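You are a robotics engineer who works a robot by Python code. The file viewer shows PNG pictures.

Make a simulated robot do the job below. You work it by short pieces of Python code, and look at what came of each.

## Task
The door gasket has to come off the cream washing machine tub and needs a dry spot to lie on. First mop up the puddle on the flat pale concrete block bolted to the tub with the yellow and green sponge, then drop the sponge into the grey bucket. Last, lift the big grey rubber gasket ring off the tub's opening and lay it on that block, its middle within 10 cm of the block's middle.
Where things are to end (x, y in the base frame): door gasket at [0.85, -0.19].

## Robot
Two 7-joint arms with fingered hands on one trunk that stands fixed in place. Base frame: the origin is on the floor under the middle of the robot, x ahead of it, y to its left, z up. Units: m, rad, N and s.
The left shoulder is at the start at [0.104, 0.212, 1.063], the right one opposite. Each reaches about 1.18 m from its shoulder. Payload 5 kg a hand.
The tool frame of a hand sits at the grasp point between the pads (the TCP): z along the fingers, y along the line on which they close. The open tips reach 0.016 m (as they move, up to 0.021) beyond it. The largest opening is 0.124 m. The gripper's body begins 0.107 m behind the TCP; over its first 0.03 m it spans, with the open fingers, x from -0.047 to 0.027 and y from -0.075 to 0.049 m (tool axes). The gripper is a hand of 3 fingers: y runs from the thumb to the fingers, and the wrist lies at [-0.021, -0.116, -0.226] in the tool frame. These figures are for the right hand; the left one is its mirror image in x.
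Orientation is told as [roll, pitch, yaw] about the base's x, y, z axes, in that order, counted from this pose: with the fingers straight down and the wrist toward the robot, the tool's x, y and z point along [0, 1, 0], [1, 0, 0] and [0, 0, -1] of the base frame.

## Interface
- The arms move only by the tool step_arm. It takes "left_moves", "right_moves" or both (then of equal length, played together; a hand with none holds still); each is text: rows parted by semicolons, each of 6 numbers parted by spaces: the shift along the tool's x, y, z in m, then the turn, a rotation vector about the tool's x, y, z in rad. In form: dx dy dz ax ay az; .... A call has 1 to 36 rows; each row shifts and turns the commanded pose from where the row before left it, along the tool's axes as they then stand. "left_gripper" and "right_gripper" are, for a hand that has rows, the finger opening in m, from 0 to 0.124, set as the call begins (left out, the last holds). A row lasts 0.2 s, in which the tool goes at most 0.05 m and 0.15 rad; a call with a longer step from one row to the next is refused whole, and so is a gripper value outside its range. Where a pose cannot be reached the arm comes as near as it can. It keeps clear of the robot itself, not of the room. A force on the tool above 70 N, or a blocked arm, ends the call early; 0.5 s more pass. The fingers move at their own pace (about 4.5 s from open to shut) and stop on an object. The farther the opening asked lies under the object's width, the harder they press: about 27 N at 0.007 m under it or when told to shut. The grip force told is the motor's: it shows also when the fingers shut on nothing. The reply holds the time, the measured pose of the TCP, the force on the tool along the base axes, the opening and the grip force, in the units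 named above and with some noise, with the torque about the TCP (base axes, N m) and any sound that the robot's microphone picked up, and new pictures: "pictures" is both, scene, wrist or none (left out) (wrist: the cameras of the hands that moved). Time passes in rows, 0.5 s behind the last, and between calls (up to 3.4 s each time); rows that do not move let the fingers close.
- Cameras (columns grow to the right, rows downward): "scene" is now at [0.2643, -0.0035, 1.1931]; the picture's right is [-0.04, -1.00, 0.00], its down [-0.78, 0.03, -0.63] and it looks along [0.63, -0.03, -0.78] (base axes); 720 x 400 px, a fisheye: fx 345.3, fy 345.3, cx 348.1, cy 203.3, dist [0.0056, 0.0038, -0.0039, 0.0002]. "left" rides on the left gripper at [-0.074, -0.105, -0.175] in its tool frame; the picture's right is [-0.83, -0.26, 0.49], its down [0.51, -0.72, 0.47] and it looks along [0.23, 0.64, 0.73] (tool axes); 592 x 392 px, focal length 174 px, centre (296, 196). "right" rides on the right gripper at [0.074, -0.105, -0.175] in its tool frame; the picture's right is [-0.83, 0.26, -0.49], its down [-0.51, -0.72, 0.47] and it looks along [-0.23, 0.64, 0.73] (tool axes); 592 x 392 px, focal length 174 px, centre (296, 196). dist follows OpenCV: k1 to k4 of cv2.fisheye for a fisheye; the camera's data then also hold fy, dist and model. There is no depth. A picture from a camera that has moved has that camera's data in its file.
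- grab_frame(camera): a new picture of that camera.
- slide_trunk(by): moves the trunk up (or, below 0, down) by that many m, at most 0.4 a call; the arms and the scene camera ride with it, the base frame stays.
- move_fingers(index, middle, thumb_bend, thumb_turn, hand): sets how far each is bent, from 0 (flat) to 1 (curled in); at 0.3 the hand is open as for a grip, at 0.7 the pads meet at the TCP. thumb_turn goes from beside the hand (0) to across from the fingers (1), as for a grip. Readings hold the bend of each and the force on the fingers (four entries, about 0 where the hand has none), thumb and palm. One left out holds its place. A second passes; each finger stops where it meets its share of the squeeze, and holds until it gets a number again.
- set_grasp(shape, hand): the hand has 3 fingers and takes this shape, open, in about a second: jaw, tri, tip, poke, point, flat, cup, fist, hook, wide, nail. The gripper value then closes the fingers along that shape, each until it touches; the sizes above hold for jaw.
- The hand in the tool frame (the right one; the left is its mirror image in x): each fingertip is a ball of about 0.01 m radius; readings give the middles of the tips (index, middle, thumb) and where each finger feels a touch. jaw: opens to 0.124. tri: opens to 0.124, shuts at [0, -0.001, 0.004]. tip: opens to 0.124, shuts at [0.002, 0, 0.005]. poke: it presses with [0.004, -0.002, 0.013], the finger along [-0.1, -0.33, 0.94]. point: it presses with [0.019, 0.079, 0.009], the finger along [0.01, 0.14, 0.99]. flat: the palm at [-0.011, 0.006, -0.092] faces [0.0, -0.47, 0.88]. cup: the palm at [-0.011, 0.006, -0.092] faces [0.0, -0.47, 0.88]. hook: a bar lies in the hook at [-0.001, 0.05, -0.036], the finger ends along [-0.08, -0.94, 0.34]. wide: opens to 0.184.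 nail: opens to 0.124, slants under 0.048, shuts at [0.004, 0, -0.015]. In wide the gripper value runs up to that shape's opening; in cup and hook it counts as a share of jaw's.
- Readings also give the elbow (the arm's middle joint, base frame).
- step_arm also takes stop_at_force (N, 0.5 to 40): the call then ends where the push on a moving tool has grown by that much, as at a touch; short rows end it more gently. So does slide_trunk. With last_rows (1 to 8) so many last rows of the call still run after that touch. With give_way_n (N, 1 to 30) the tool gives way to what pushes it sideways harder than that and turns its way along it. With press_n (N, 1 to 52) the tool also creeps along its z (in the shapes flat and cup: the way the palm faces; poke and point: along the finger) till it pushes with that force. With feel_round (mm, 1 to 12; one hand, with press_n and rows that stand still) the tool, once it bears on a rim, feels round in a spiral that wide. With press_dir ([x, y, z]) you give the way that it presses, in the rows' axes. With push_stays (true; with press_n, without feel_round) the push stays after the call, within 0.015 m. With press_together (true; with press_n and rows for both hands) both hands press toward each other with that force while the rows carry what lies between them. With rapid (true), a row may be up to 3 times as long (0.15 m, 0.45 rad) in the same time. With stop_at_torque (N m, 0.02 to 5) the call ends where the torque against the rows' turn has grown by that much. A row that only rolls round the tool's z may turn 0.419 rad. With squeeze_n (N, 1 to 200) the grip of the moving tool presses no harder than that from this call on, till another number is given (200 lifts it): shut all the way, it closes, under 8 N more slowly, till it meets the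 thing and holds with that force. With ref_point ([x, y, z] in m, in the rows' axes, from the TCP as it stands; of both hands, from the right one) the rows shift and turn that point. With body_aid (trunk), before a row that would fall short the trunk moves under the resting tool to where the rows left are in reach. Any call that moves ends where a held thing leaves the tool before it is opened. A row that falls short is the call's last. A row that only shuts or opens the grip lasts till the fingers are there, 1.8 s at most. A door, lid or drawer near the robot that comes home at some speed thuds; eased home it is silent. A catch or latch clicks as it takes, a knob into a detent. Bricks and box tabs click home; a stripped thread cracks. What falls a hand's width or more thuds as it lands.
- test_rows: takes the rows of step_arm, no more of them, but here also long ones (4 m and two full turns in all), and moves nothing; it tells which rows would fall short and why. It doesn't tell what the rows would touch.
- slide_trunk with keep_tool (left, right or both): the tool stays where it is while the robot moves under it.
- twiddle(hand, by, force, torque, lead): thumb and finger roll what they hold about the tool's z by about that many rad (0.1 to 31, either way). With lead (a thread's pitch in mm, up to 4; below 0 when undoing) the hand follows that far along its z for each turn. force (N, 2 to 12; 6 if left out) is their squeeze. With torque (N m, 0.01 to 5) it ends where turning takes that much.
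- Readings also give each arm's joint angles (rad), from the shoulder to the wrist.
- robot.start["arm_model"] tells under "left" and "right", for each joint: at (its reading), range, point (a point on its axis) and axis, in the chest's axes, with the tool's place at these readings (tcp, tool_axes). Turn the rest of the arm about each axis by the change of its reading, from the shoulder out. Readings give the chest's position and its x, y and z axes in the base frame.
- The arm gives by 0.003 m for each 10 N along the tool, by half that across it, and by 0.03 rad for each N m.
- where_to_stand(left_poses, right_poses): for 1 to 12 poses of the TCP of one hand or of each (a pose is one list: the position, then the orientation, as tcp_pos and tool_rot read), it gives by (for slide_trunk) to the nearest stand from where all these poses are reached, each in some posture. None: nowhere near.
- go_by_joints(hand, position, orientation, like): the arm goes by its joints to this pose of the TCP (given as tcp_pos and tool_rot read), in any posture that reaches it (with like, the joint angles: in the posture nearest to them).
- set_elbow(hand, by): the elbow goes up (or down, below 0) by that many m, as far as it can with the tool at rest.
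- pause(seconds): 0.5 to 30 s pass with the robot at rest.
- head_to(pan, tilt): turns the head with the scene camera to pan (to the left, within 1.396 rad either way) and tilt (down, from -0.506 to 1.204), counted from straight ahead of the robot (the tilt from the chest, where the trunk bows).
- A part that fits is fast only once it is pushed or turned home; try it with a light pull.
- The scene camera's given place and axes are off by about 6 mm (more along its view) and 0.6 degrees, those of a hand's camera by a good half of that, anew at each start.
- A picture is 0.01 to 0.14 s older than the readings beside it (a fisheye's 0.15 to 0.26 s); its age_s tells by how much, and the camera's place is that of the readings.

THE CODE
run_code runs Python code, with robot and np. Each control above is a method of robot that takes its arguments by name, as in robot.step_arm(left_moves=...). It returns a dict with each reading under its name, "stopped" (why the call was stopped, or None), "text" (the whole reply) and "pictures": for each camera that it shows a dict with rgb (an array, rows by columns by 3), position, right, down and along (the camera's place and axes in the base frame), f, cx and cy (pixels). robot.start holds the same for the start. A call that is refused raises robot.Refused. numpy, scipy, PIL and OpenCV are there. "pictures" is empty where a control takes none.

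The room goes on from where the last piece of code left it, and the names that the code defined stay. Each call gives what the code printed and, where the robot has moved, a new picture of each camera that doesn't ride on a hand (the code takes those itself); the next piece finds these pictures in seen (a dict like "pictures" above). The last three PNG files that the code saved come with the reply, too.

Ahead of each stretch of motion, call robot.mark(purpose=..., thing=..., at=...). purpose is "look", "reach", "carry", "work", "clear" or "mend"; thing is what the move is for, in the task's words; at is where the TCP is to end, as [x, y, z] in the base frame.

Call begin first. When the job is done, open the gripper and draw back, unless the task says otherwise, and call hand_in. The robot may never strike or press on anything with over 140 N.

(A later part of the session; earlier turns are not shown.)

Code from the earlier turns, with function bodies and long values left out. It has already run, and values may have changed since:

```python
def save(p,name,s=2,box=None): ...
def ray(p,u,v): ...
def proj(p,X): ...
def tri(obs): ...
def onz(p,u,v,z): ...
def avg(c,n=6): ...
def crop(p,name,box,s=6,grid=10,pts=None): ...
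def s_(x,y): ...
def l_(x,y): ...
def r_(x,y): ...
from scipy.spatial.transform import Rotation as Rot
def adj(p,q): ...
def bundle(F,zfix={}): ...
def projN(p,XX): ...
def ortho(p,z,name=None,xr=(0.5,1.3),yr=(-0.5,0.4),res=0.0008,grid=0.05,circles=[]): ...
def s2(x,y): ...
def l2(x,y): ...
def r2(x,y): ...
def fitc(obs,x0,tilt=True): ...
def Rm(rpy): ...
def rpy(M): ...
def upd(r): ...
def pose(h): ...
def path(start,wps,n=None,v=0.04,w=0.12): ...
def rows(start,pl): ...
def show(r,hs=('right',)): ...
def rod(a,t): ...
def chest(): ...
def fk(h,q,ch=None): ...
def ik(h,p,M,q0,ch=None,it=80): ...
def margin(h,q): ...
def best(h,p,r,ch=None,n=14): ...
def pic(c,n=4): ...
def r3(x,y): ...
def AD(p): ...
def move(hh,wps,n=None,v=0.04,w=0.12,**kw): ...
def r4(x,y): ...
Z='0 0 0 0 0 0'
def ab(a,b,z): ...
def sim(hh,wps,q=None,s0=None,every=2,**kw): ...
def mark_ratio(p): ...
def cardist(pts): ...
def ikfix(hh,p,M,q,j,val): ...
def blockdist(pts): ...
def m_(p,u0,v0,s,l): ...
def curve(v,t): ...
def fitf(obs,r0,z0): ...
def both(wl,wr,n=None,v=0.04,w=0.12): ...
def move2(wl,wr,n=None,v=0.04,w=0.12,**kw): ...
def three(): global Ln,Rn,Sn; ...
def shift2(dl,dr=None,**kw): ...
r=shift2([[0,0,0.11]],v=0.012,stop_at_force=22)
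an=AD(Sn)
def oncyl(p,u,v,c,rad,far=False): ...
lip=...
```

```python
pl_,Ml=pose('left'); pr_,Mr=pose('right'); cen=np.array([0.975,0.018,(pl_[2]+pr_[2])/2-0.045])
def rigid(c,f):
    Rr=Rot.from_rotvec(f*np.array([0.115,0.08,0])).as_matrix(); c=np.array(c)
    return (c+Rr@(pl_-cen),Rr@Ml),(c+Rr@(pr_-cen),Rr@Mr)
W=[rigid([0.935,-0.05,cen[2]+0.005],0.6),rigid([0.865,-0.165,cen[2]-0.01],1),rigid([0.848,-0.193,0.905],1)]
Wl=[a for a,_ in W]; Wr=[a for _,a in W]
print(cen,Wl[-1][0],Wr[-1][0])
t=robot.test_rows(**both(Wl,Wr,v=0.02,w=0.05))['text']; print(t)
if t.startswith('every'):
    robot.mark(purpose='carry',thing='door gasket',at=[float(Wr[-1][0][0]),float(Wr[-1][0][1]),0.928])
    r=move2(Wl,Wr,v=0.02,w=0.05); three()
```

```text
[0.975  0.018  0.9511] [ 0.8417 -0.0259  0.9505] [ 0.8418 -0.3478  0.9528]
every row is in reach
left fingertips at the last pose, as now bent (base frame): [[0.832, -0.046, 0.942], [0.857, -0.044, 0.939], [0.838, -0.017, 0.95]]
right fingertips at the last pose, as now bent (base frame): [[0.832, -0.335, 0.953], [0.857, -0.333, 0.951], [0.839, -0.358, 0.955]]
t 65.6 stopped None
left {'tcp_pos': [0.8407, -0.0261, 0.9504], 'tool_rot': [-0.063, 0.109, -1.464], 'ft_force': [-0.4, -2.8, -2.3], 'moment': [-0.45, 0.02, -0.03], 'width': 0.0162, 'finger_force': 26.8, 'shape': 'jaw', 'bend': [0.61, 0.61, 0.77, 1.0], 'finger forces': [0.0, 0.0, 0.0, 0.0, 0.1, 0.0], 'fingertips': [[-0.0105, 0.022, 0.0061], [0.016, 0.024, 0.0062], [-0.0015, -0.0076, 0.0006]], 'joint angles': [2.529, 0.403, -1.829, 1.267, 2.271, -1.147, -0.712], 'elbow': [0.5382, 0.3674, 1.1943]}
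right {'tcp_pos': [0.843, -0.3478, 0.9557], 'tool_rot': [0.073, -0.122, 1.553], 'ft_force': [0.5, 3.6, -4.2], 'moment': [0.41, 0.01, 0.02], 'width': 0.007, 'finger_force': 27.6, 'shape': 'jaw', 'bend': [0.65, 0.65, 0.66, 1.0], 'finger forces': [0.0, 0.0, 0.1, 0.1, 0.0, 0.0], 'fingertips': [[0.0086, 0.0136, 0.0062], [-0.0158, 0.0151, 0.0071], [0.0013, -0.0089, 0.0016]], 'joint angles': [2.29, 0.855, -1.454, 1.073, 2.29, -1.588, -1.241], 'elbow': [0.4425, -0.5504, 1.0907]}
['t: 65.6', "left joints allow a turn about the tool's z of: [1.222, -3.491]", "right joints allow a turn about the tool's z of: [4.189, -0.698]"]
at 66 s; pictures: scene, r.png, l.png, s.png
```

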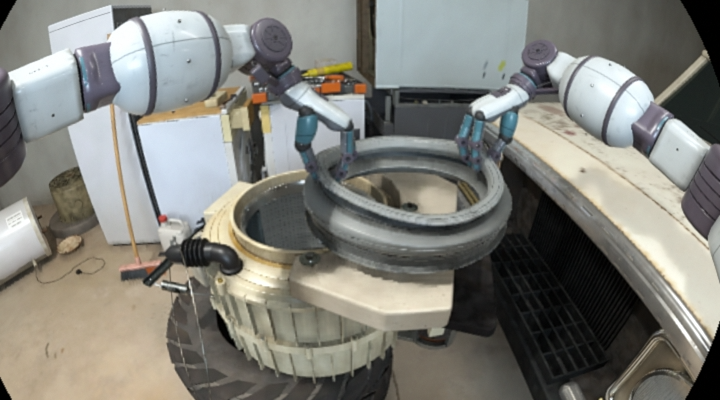

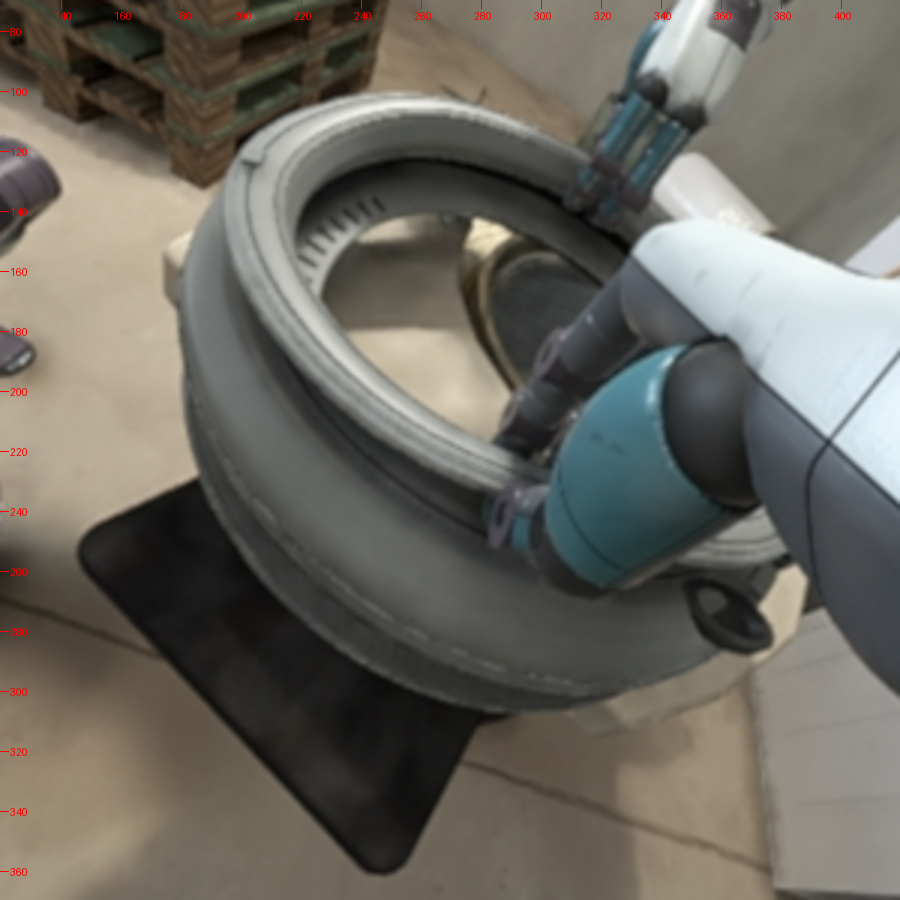

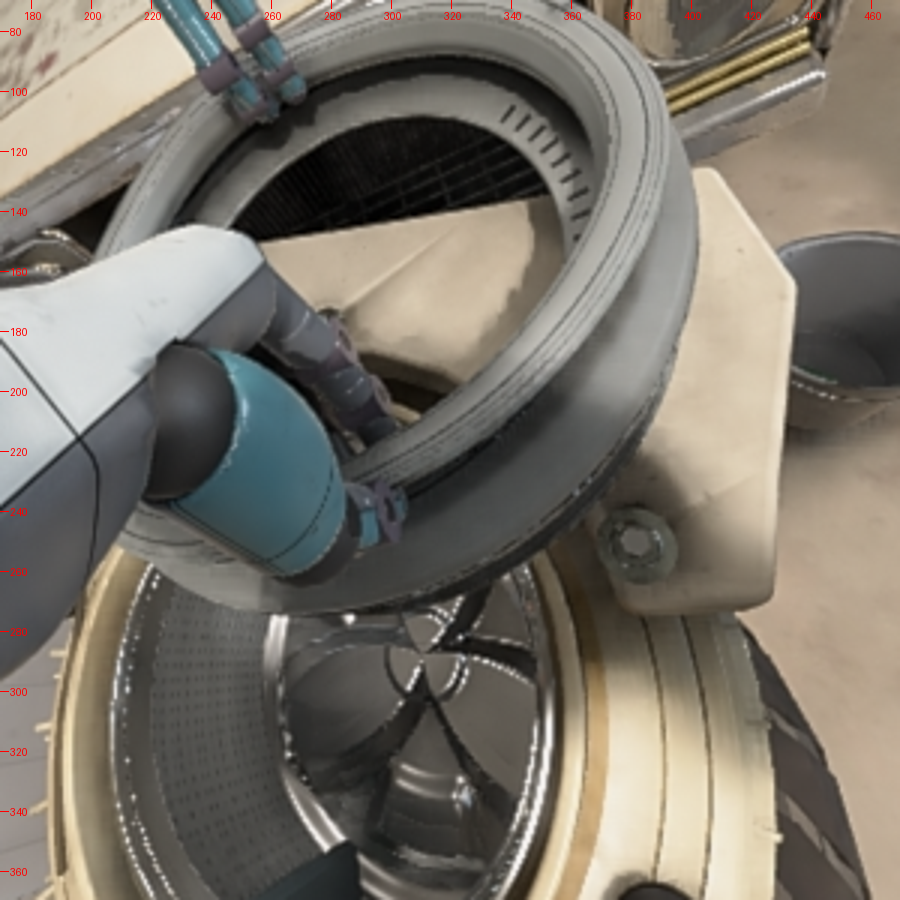

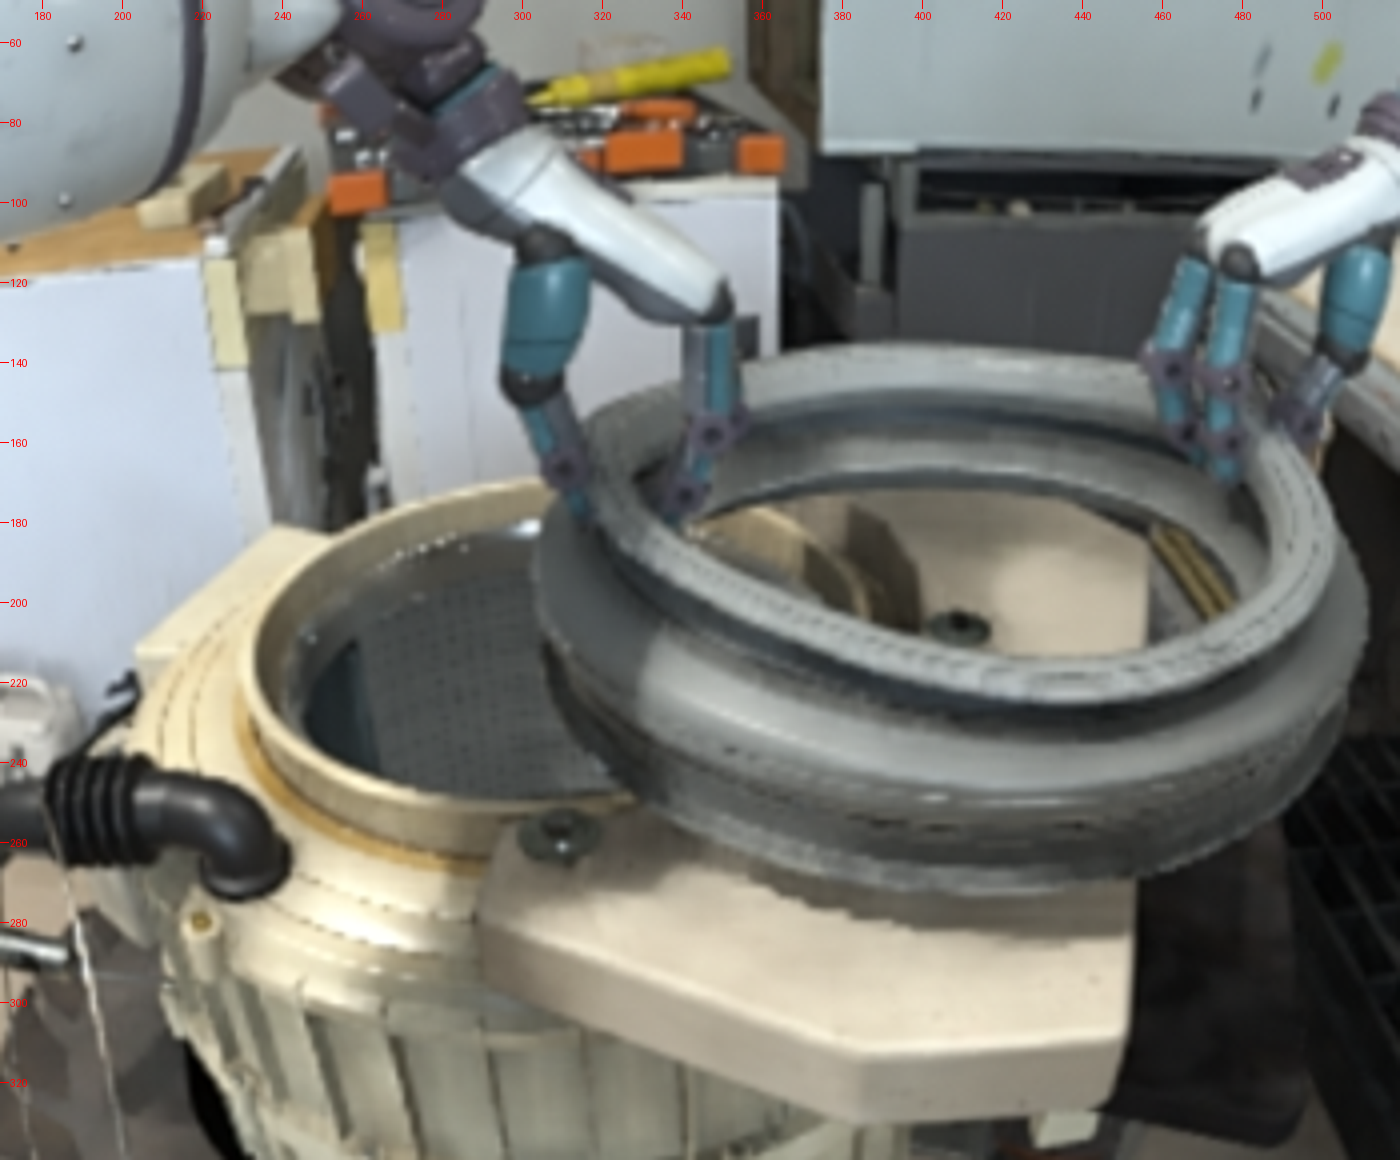

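```python
r=shift2([[0,0,-0.036]],v=0.004,stop_at_force=3.5)
r=upd(robot.pause(seconds=0.6)); print(r['left_mean force'],r['right_mean force'])
three()
```

```text
t 68.4 stopped stopped in row 11 (left hand): the force on the tool changed by as much as was asked; the commanded pose now lies on the row's line, as far along as the tool got
left {'tcp_pos': [0.8395, -0.0262, 0.9217], 'tool_rot': [-0.064, 0.101, -1.464], 'ft_force': [0.3, -3.6, 1.0], 'moment': [-0.49, -0.04, 0.0], 'width': 0.0166, 'finger_force': 27.4, 'shape': 'jaw', 'bend': [0.61, 0.61, 0.77, 1.0], 'finger forces': [0.0, 0.0, 0.0, 0.0, 0.0, 0.0], 'fingertips': [[-0.0105, 0.022, 0.0061], [0.0155, 0.0231, 0.0059], [-0.0004, -0.0083, 0.0004]], 'joint angles': [2.498, 0.414, -1.836, 1.286, 2.253, -1.107, -0.719], 'elbow': [0.5427, 0.3718, 1.1782]}
right {'tcp_pos': [0.8413, -0.3468, 0.9268], 'tool_rot': [0.067, -0.128, 1.557], 'ft_force': [-1.3, 2.2, -1.4], 'moment': [0.45, -0.09, 0.01], 'width': 0.007, 'finger_force': 27.1, 'shape': 'jaw', 'bend': [0.65, 0.65, 0.66, 1.0], 'finger forces': [0.1, 0.1, 0.0, 0.0, 0.1, 0.0], 'fingertips': [[0.0086, 0.0136, 0.0062], [-0.0164, 0.015, 0.0062], [0.0013, -0.0089, 0.0016]], 'joint angles': [2.243, 0.864, -1.438, 1.087, 2.279, -1.559, -1.265], 'elbow': [0.4424, -0.5518, 1.0744]}
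['t: 68.4', "left joints allow a turn about the tool's z of: [1.222, -3.491]", "right joints allow a turn about the tool's z of: [4.363, -0.698]", "stopped in row 11 (left hand): the force on the tool changed by as much as was asked; the commanded pose now lies on the row's line, as far along as the tool got"]
[0.24, -2.99, 0.82] [-0.95, 3.03, -1.14]
at 69 s; pictures: scene, r.png, l.png, s.png
```

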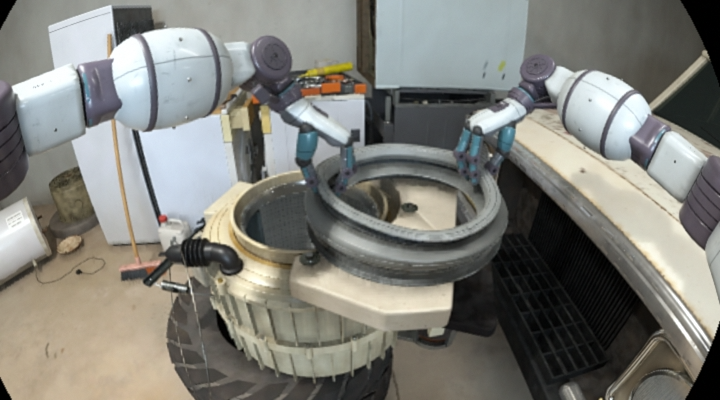

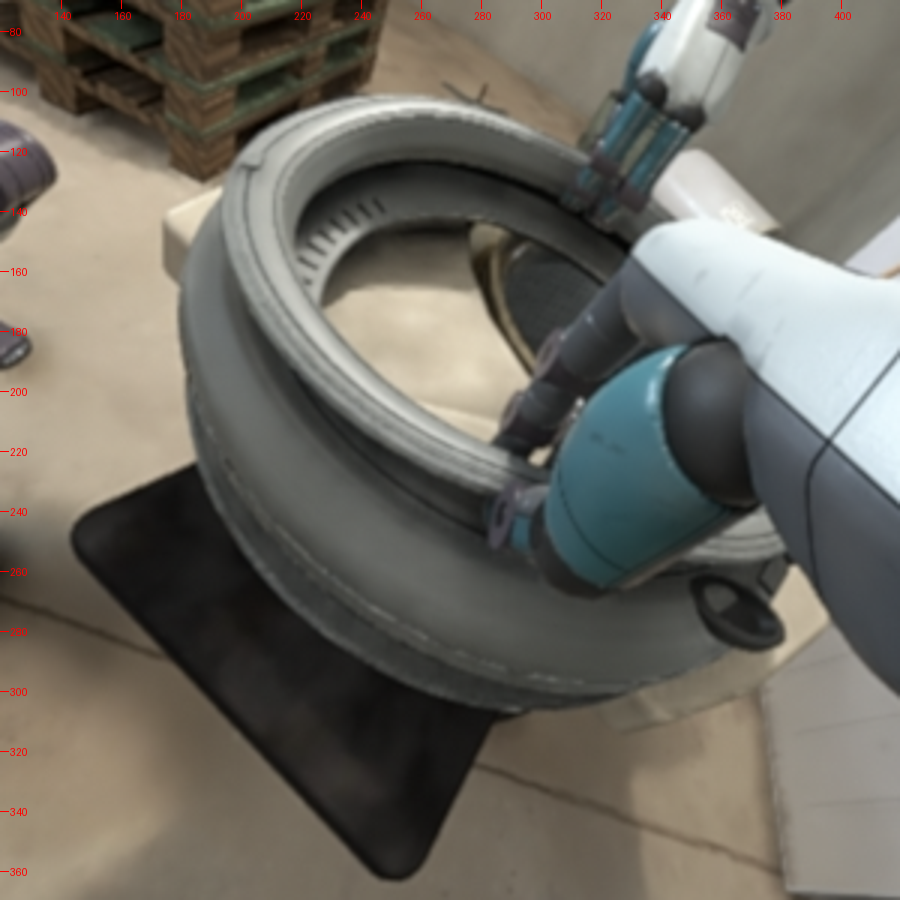

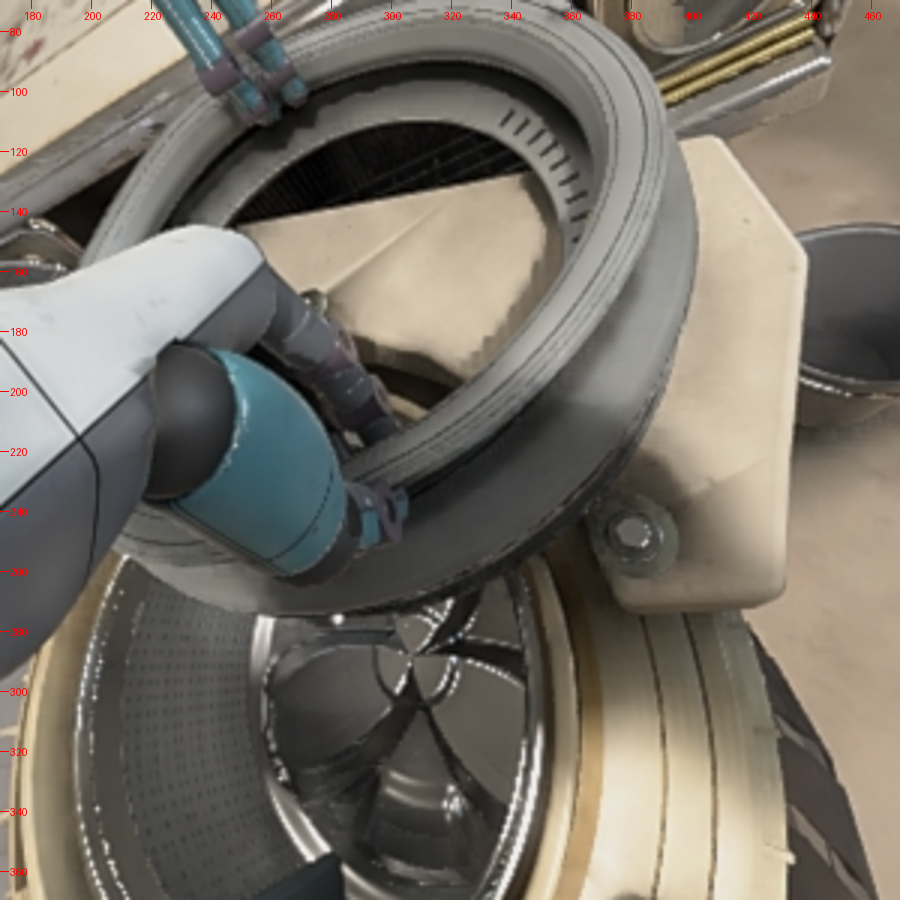

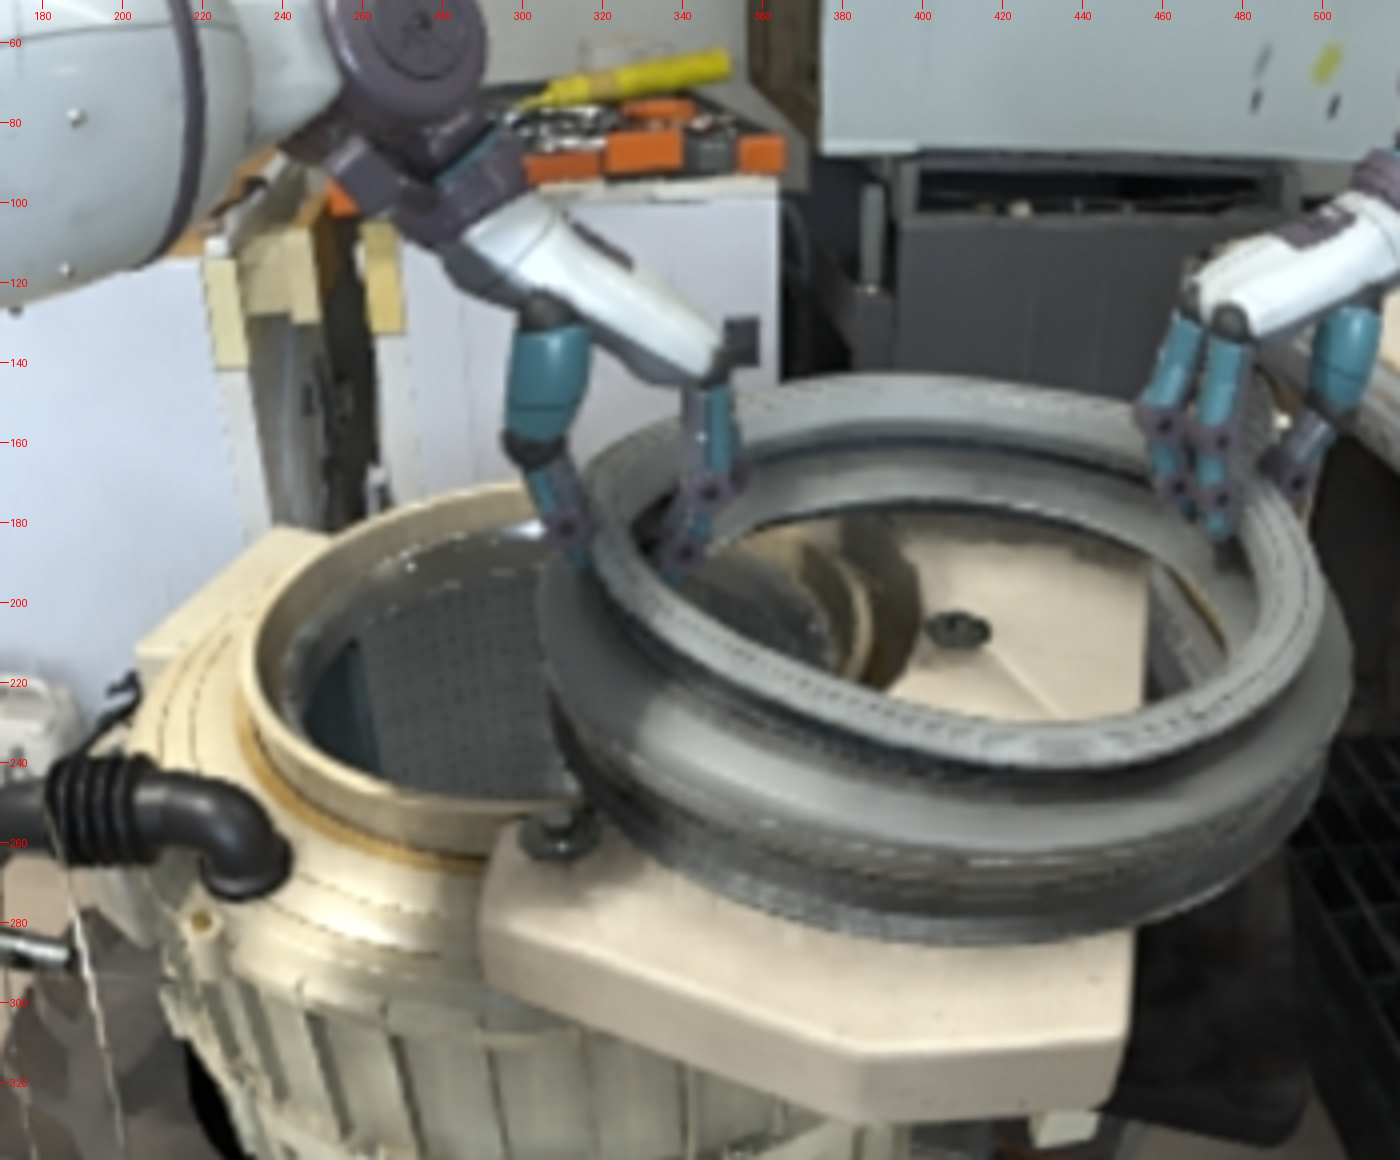

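```python
robot.mark(purpose='clear',thing='door gasket',at=[0.76,-0.40,1.07])
r=upd(robot.step_arm(left_moves=Z,right_moves=Z,left_gripper=0.085,right_gripper=0.085)); show(r,('left','right')); print(r.get('heard'))
three()
```

```text
t 70.2 stopped None
left {'tcp_pos': [0.8399, -0.0232, 0.9196], 'tool_rot': [-0.064, 0.126, -1.462], 'ft_force': [-0.5, 0.5, 0.0], 'mean force': [-0.22, -0.82, 0.11], 'moment': [0.03, -0.01, 0.01], 'width': 0.0853, 'finger_force': 0.2, 'shape': 'jaw', 'bend': [0.43, 0.42, 0.43, 0.99], 'finger forces': [0.1, 0.0, 0.1, 0.0, 0.0, 0.1], 'fingertips': [[-0.0088, 0.0521, 0.0052], [0.0153, 0.053, 0.0046], [-0.0005, -0.0527, 0.0049]], 'joint angles': [2.503, 0.405, -1.845, 1.279, 2.246, -1.122, -0.712], 'elbow': [0.5405, 0.3651, 1.1813]}
right {'tcp_pos': [0.8416, -0.3499, 0.9259], 'tool_rot': [0.079, -0.111, 1.549], 'ft_force': [-0.8, -0.4, 0.7], 'mean force': [-0.26, 1.0, -0.68], 'moment': [-0.04, 0.0, -0.01], 'width': 0.0835, 'finger_force': 0.0, 'shape': 'jaw', 'bend': [0.43, 0.43, 0.43, 0.99], 'finger forces': [0.0, 0.0, 0.0, 0.1, 0.1, 0.0], 'fingertips': [[0.0086, 0.0521, 0.0049], [-0.016, 0.0515, 0.0046], [-0.0011, -0.0526, 0.0031]], 'joint angles': [2.248, 0.862, -1.445, 1.086, 2.267, -1.566, -1.253], 'elbow': [0.4399, -0.5529, 1.0778]}
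None
at 70 s; pictures: scene, r.png, l.png, s.png
```

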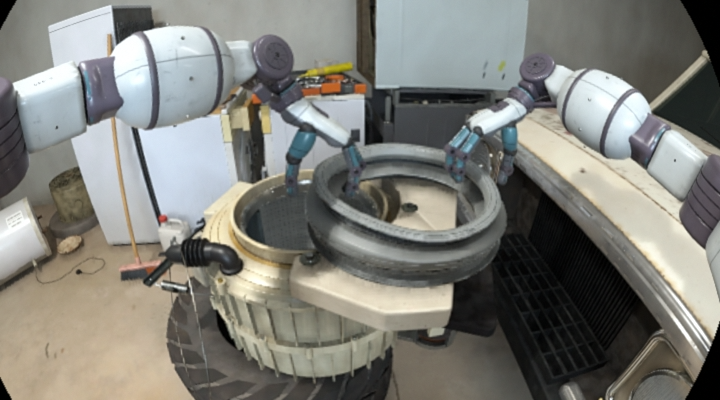

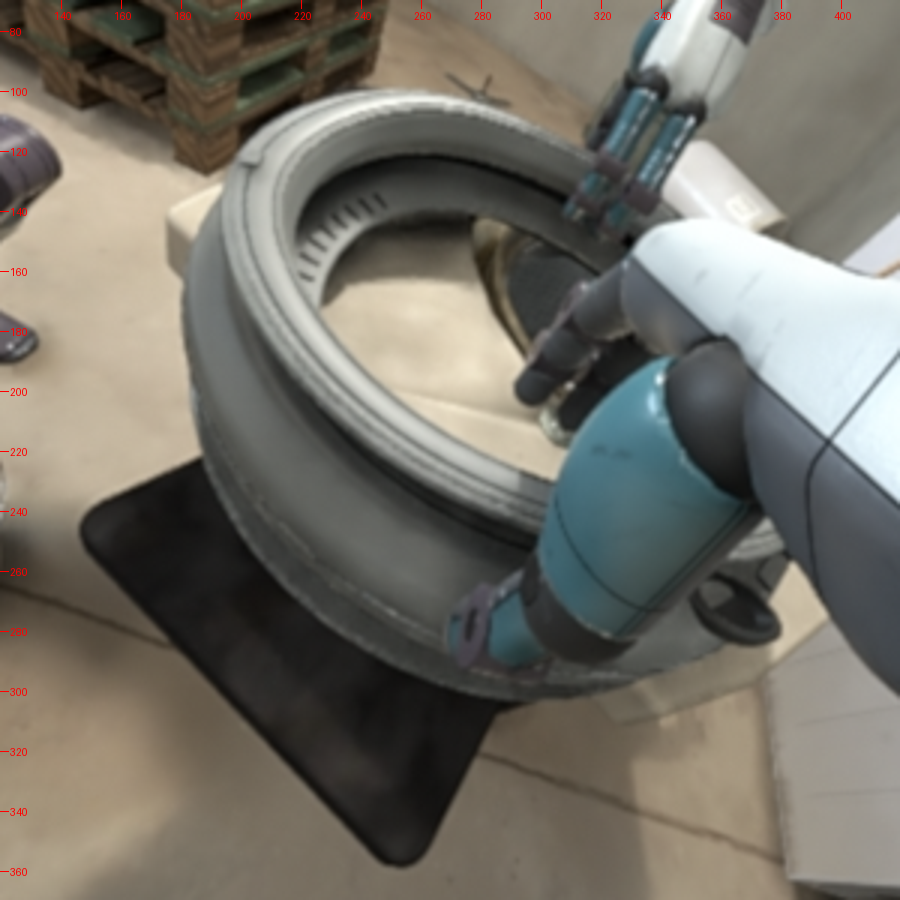

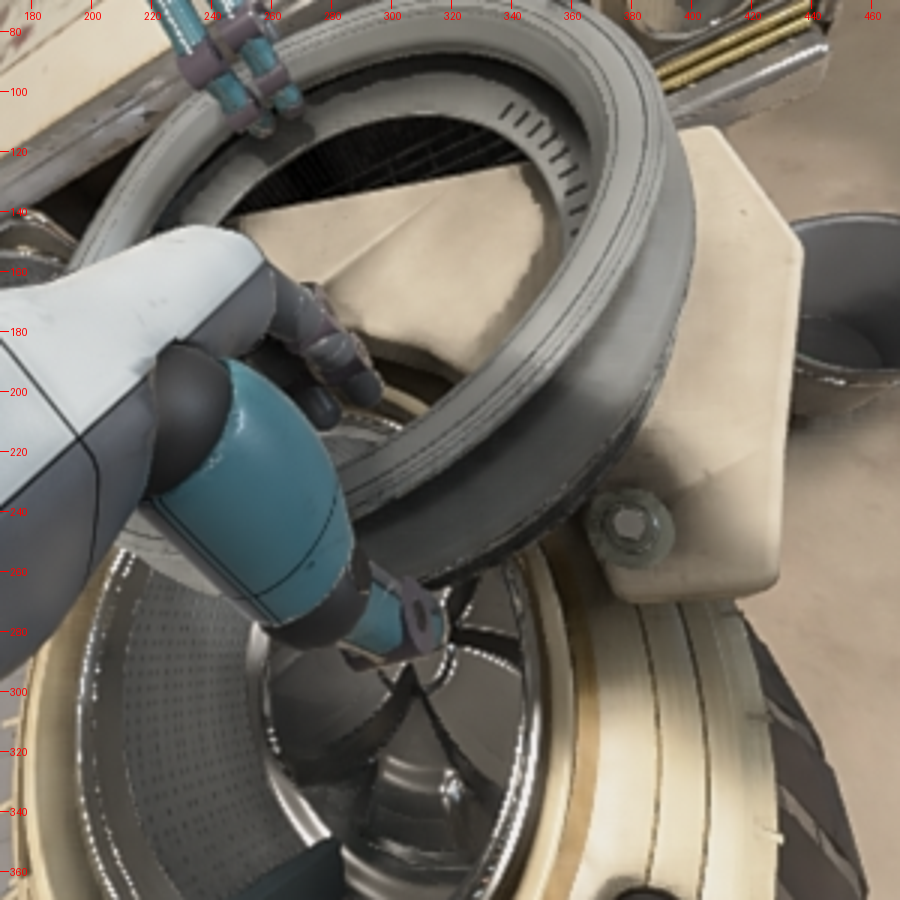

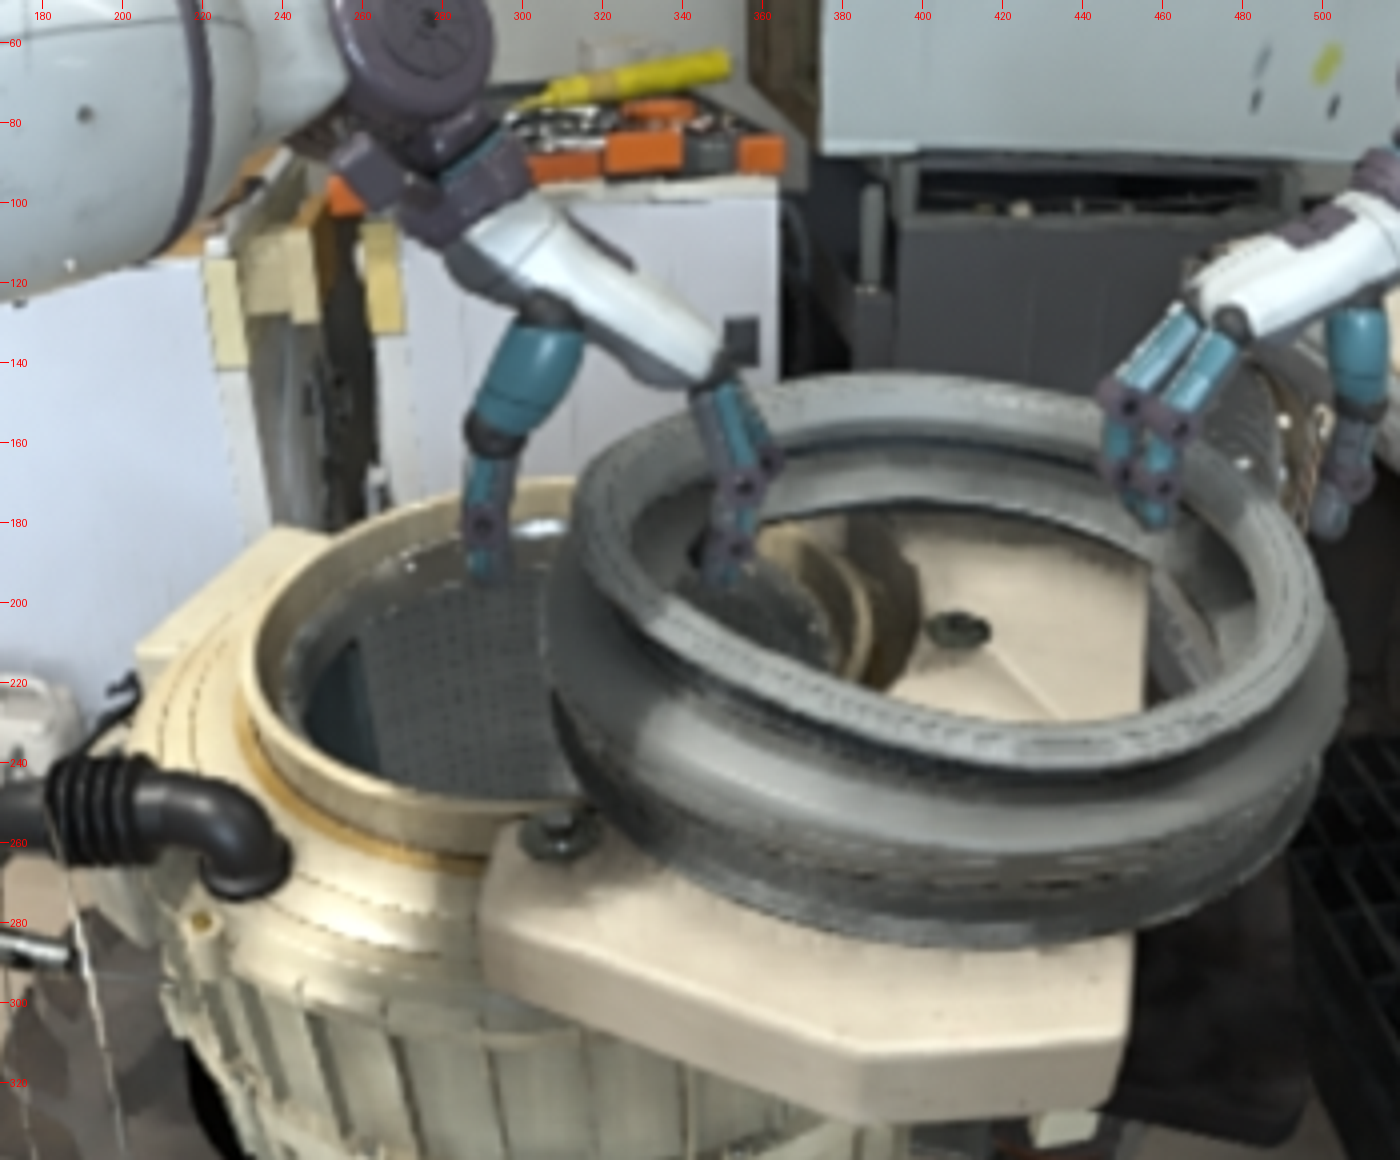

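```python
Sprev=Sn
pl_,Ml=pose('left'); pr_,Mr=pose('right')
Wl=[(pl_+[0,0,0.065],Ml),([0.78,0.09,1.07],[0,0,-1.2])]; Wr=[(pr_+[0,0,0.065],Mr),([0.76,-0.39,1.08],[0,0,1.2])]
t=robot.test_rows(**both(Wl,Wr,v=0.03))['text']; print(t)
if t.startswith('every'):
    r=move2(Wl,Wr,v=0.03,left_gripper=0.11,right_gripper=0.11)
    Rn=pic('right'); Ln=pic('left'); Sn=pic('scene')
    save(Rn,'r.png'); save(Ln,'l.png'); crop(Sn,'s.png',(170,50,520,340),4,20)
```

```text
every row is in reach
left fingertips at the last pose, as now bent (base frame): [[0.791, 0.038, 1.066], [0.814, 0.046, 1.066], [0.761, 0.139, 1.067]]
right fingertips at the last pose, as now bent (base frame): [[0.771, -0.338, 1.076], [0.794, -0.347, 1.076], [0.741, -0.439, 1.078]]
t 72.7 stopped None
left {'tcp_pos': [0.7803, 0.0894, 1.0708], 'tool_rot': [0.0, -0.007, -1.205], 'ft_force': [0.8, -1.0, -0.6], 'moment': [0.03, 0.0, -0.01], 'width': 0.1094, 'finger_force': 0.1, 'shape': 'jaw', 'bend': [0.34, 0.35, 0.35, 0.98], 'finger forces': [0.0, 0.1, 0.0, 0.1, 0.0, 0.0], 'fingertips': [[-0.0089, 0.0655, 0.0053], [0.0154, 0.0646, 0.0053], [-0.0003, -0.0657, 0.0042]], 'joint angles': [2.653, 0.747, -1.7, 1.593, 2.126, -1.121, -0.387], 'elbow': [0.4466, 0.509, 1.2141]}
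right {'tcp_pos': [0.7592, -0.3899, 1.0812], 'tool_rot': [0.0, 0.002, 1.201], 'ft_force': [-0.8, 0.9, 0.5], 'moment': [-0.01, 0.0, 0.03], 'width': 0.1093, 'finger_force': 0.0, 'shape': 'jaw', 'bend': [0.35, 0.34, 0.35, 0.98], 'finger forces': [0.0, 0.0, 0.0, 0.0, 0.1, 0.0], 'fingertips': [[0.0083, 0.0637, 0.0053], [-0.0154, 0.0647, 0.005], [0.0, -0.0659, 0.0031]], 'joint angles': [2.505, 1.093, -1.445, 1.438, 2.115, -1.497, -0.754], 'elbow': [0.345, -0.6212, 1.1373]}
['t: 72.7', "left joints allow a turn about the tool's z of: [2.269, -3.665]", "right joints allow a turn about the tool's z of: [2.793, -1.396]"]
at 73 s; pictures: scene, r.png, l.png, s.png
```

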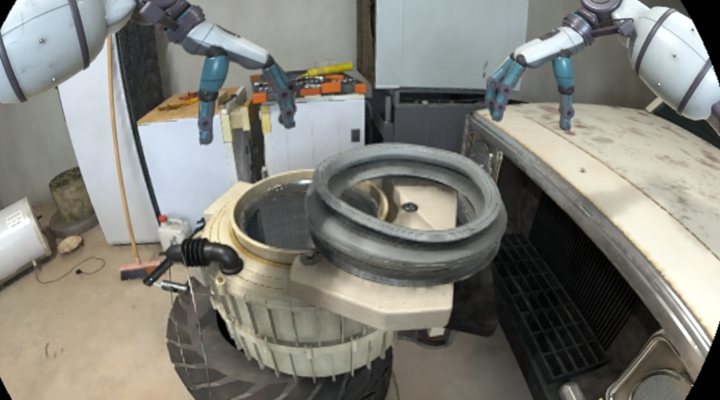

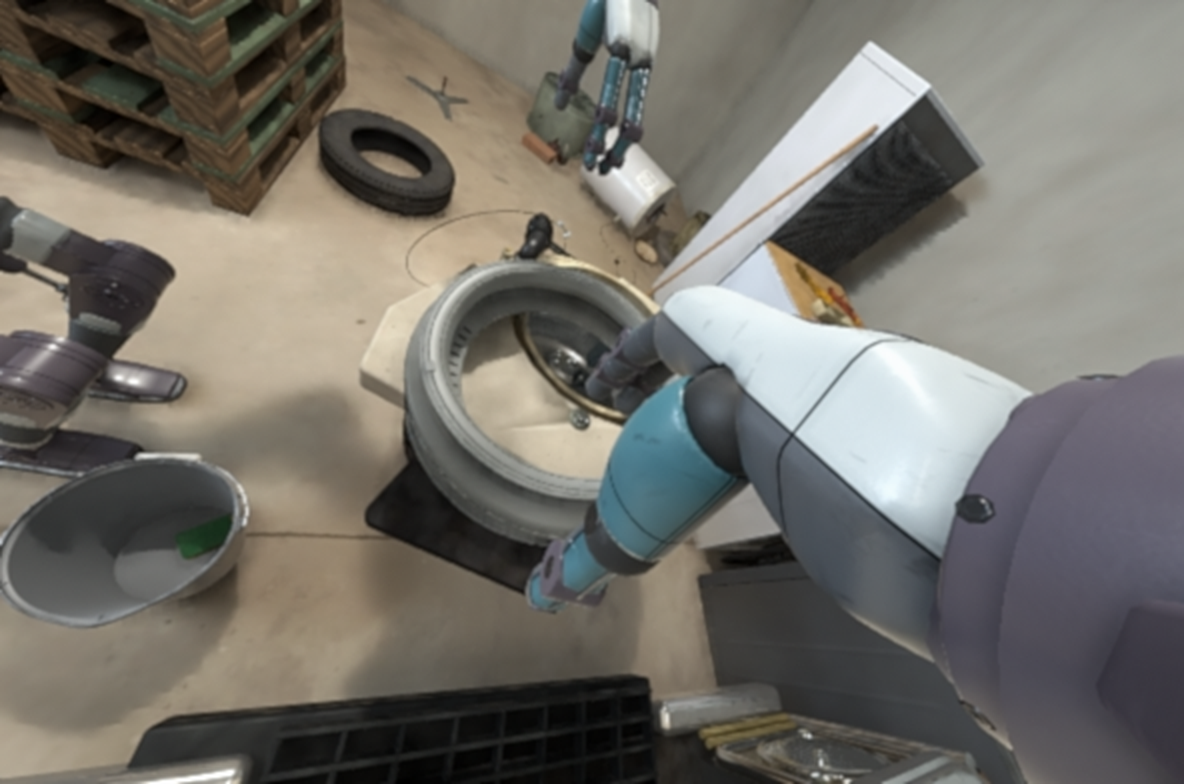

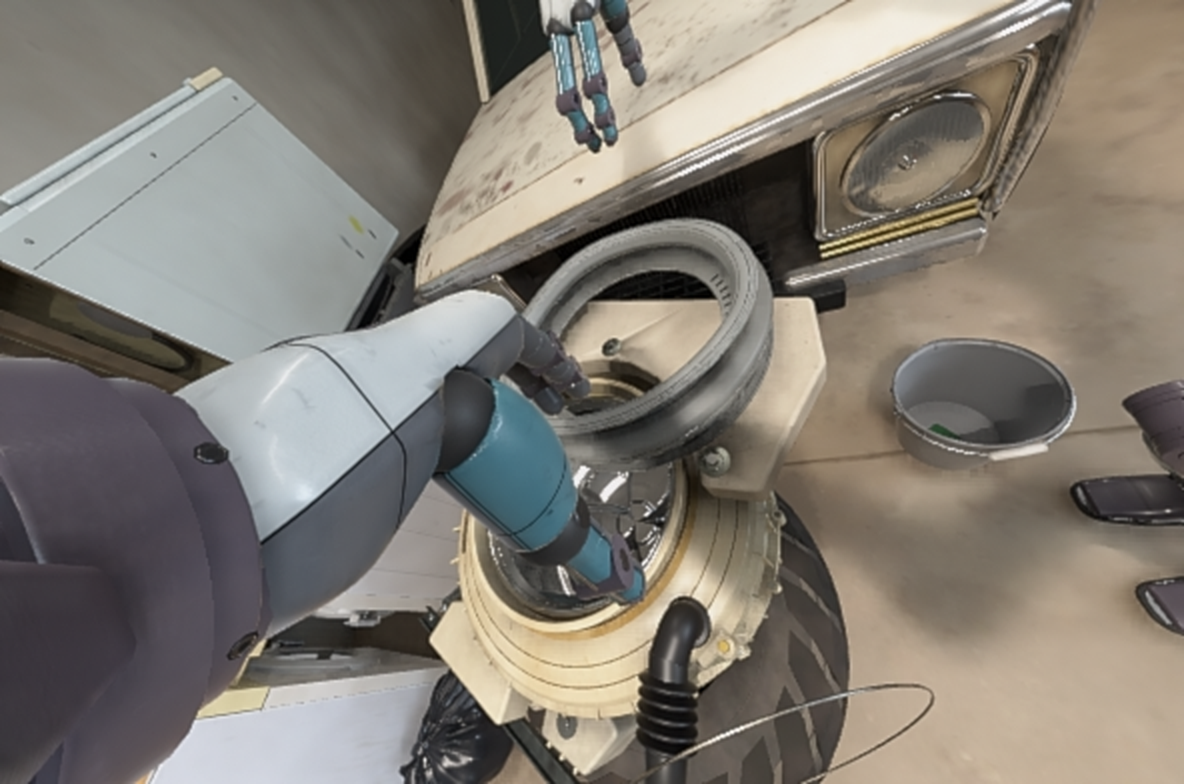

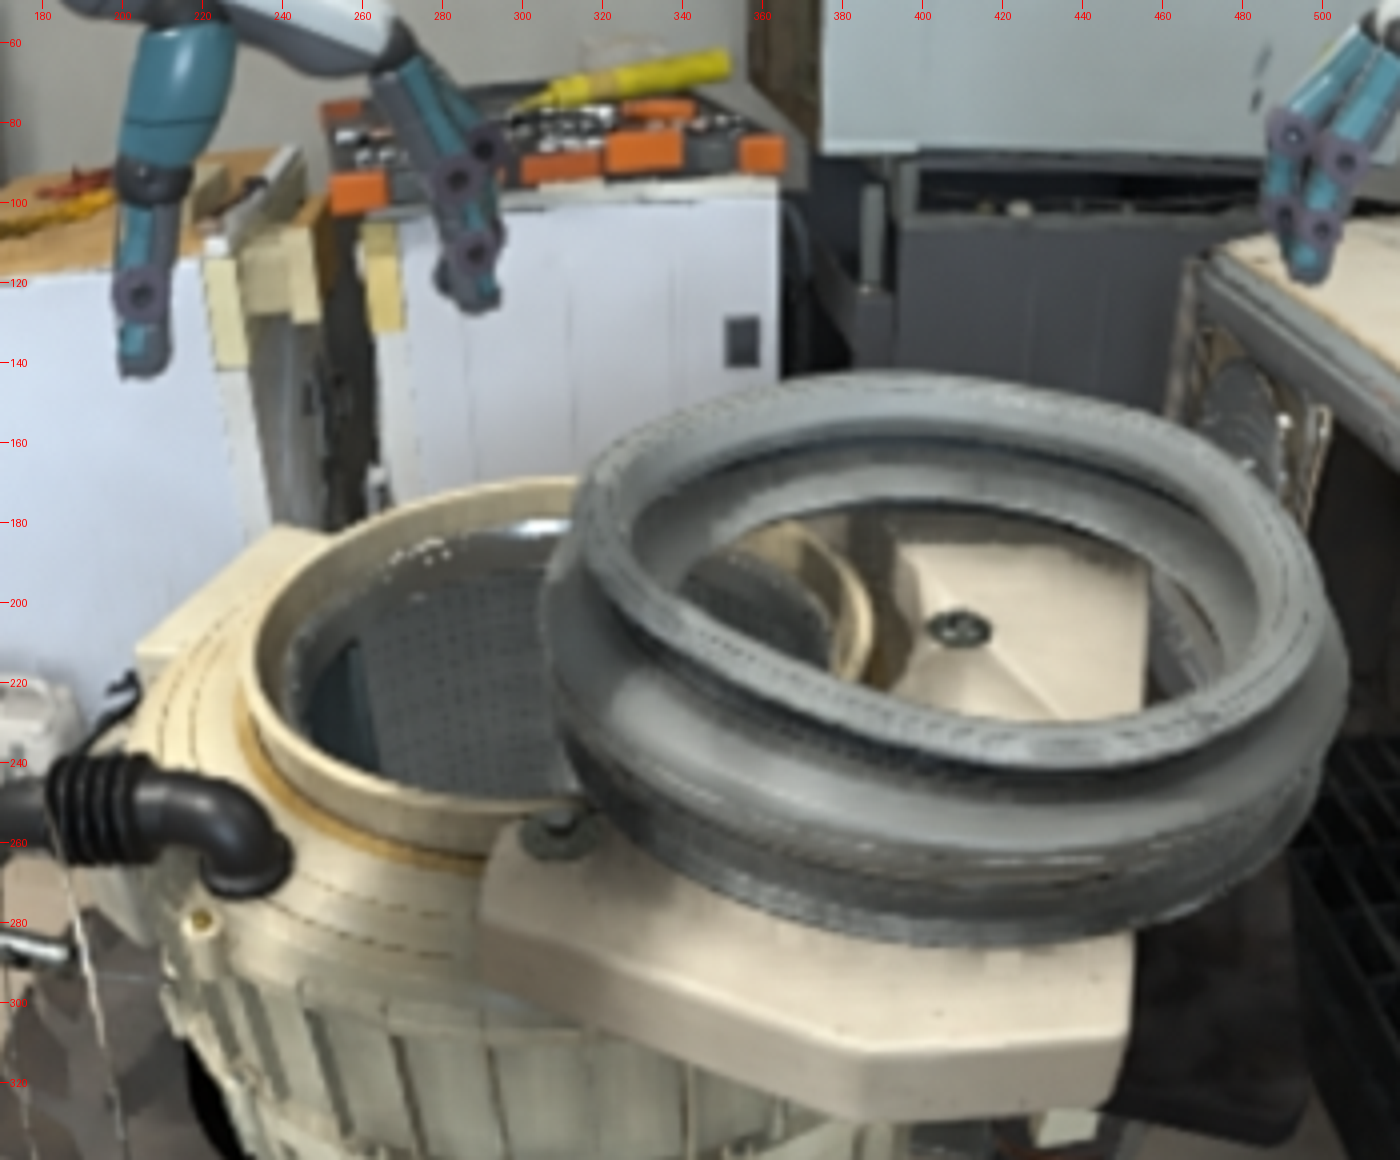

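```python
an,arn,aln=AD(Sn),AD(Rn),AD(Ln)
ob_=m_(an,170,50,4,[(575,520),(620,435),(750,385),(900,370),(1100,397),(1250,470),(1322,590),(1280,700),(1150,760),(1000,765),(820,722),(650,640)])+m_(arn,0,0,2,[(420,350),(445,290),(520,259),(610,280),(435,415),(490,470),(570,498)])+m_(aln,0,0,2,[(530,305),(600,240),(690,218),(752,260),(742,330),(680,395),(590,433)])
print(fitc(ob_,[0.85,-0.19,0.93,0.18,.01,.01]))
bk=m_(arn,0,0,2,[(2,560),(60,487),(140,459),(225,475),(246,515),(190,580),(85,624),(20,605)])+m_(aln,0,0,2,[(893,385),(925,347),(985,341),(1050,365),(1075,405),(1040,440),(970,447),(915,422)])
print(fitc(bk,[0.27,-0.3,0.27,0.135,.01,.01],False))
```

```text
(array([ 0.8353, -0.1919,  0.9306,  0.1824, -0.0516, -0.0316]), array([ 0.4,  0.5, -1.5, -1. ,  1. ,  1.5, -1.5,  0.1,  1.6,  0.6, -2. , -0.9,  2.1, -0.2, -1.2,  1.5,  3.3,  0.3, -3. , -0.5,  0.7,  0.4, -2.1, -2.2, -1.1,
        3.5]))
(array([ 0.2719, -0.2976,  0.2533,  0.1391,  0.01  ,  0.01  ]), array([-0.1,  1.2,  0.6, -0.7,  1. , -2.4,  1.8, -0.1,  0.5,  0.8, -0.7, -1.8,  0. , -0.3,  0.4, -0.7]))
at 73 s; pictures: none, as the robot has not moved
```

Request:
hand_in()

```text
Handed in.
```

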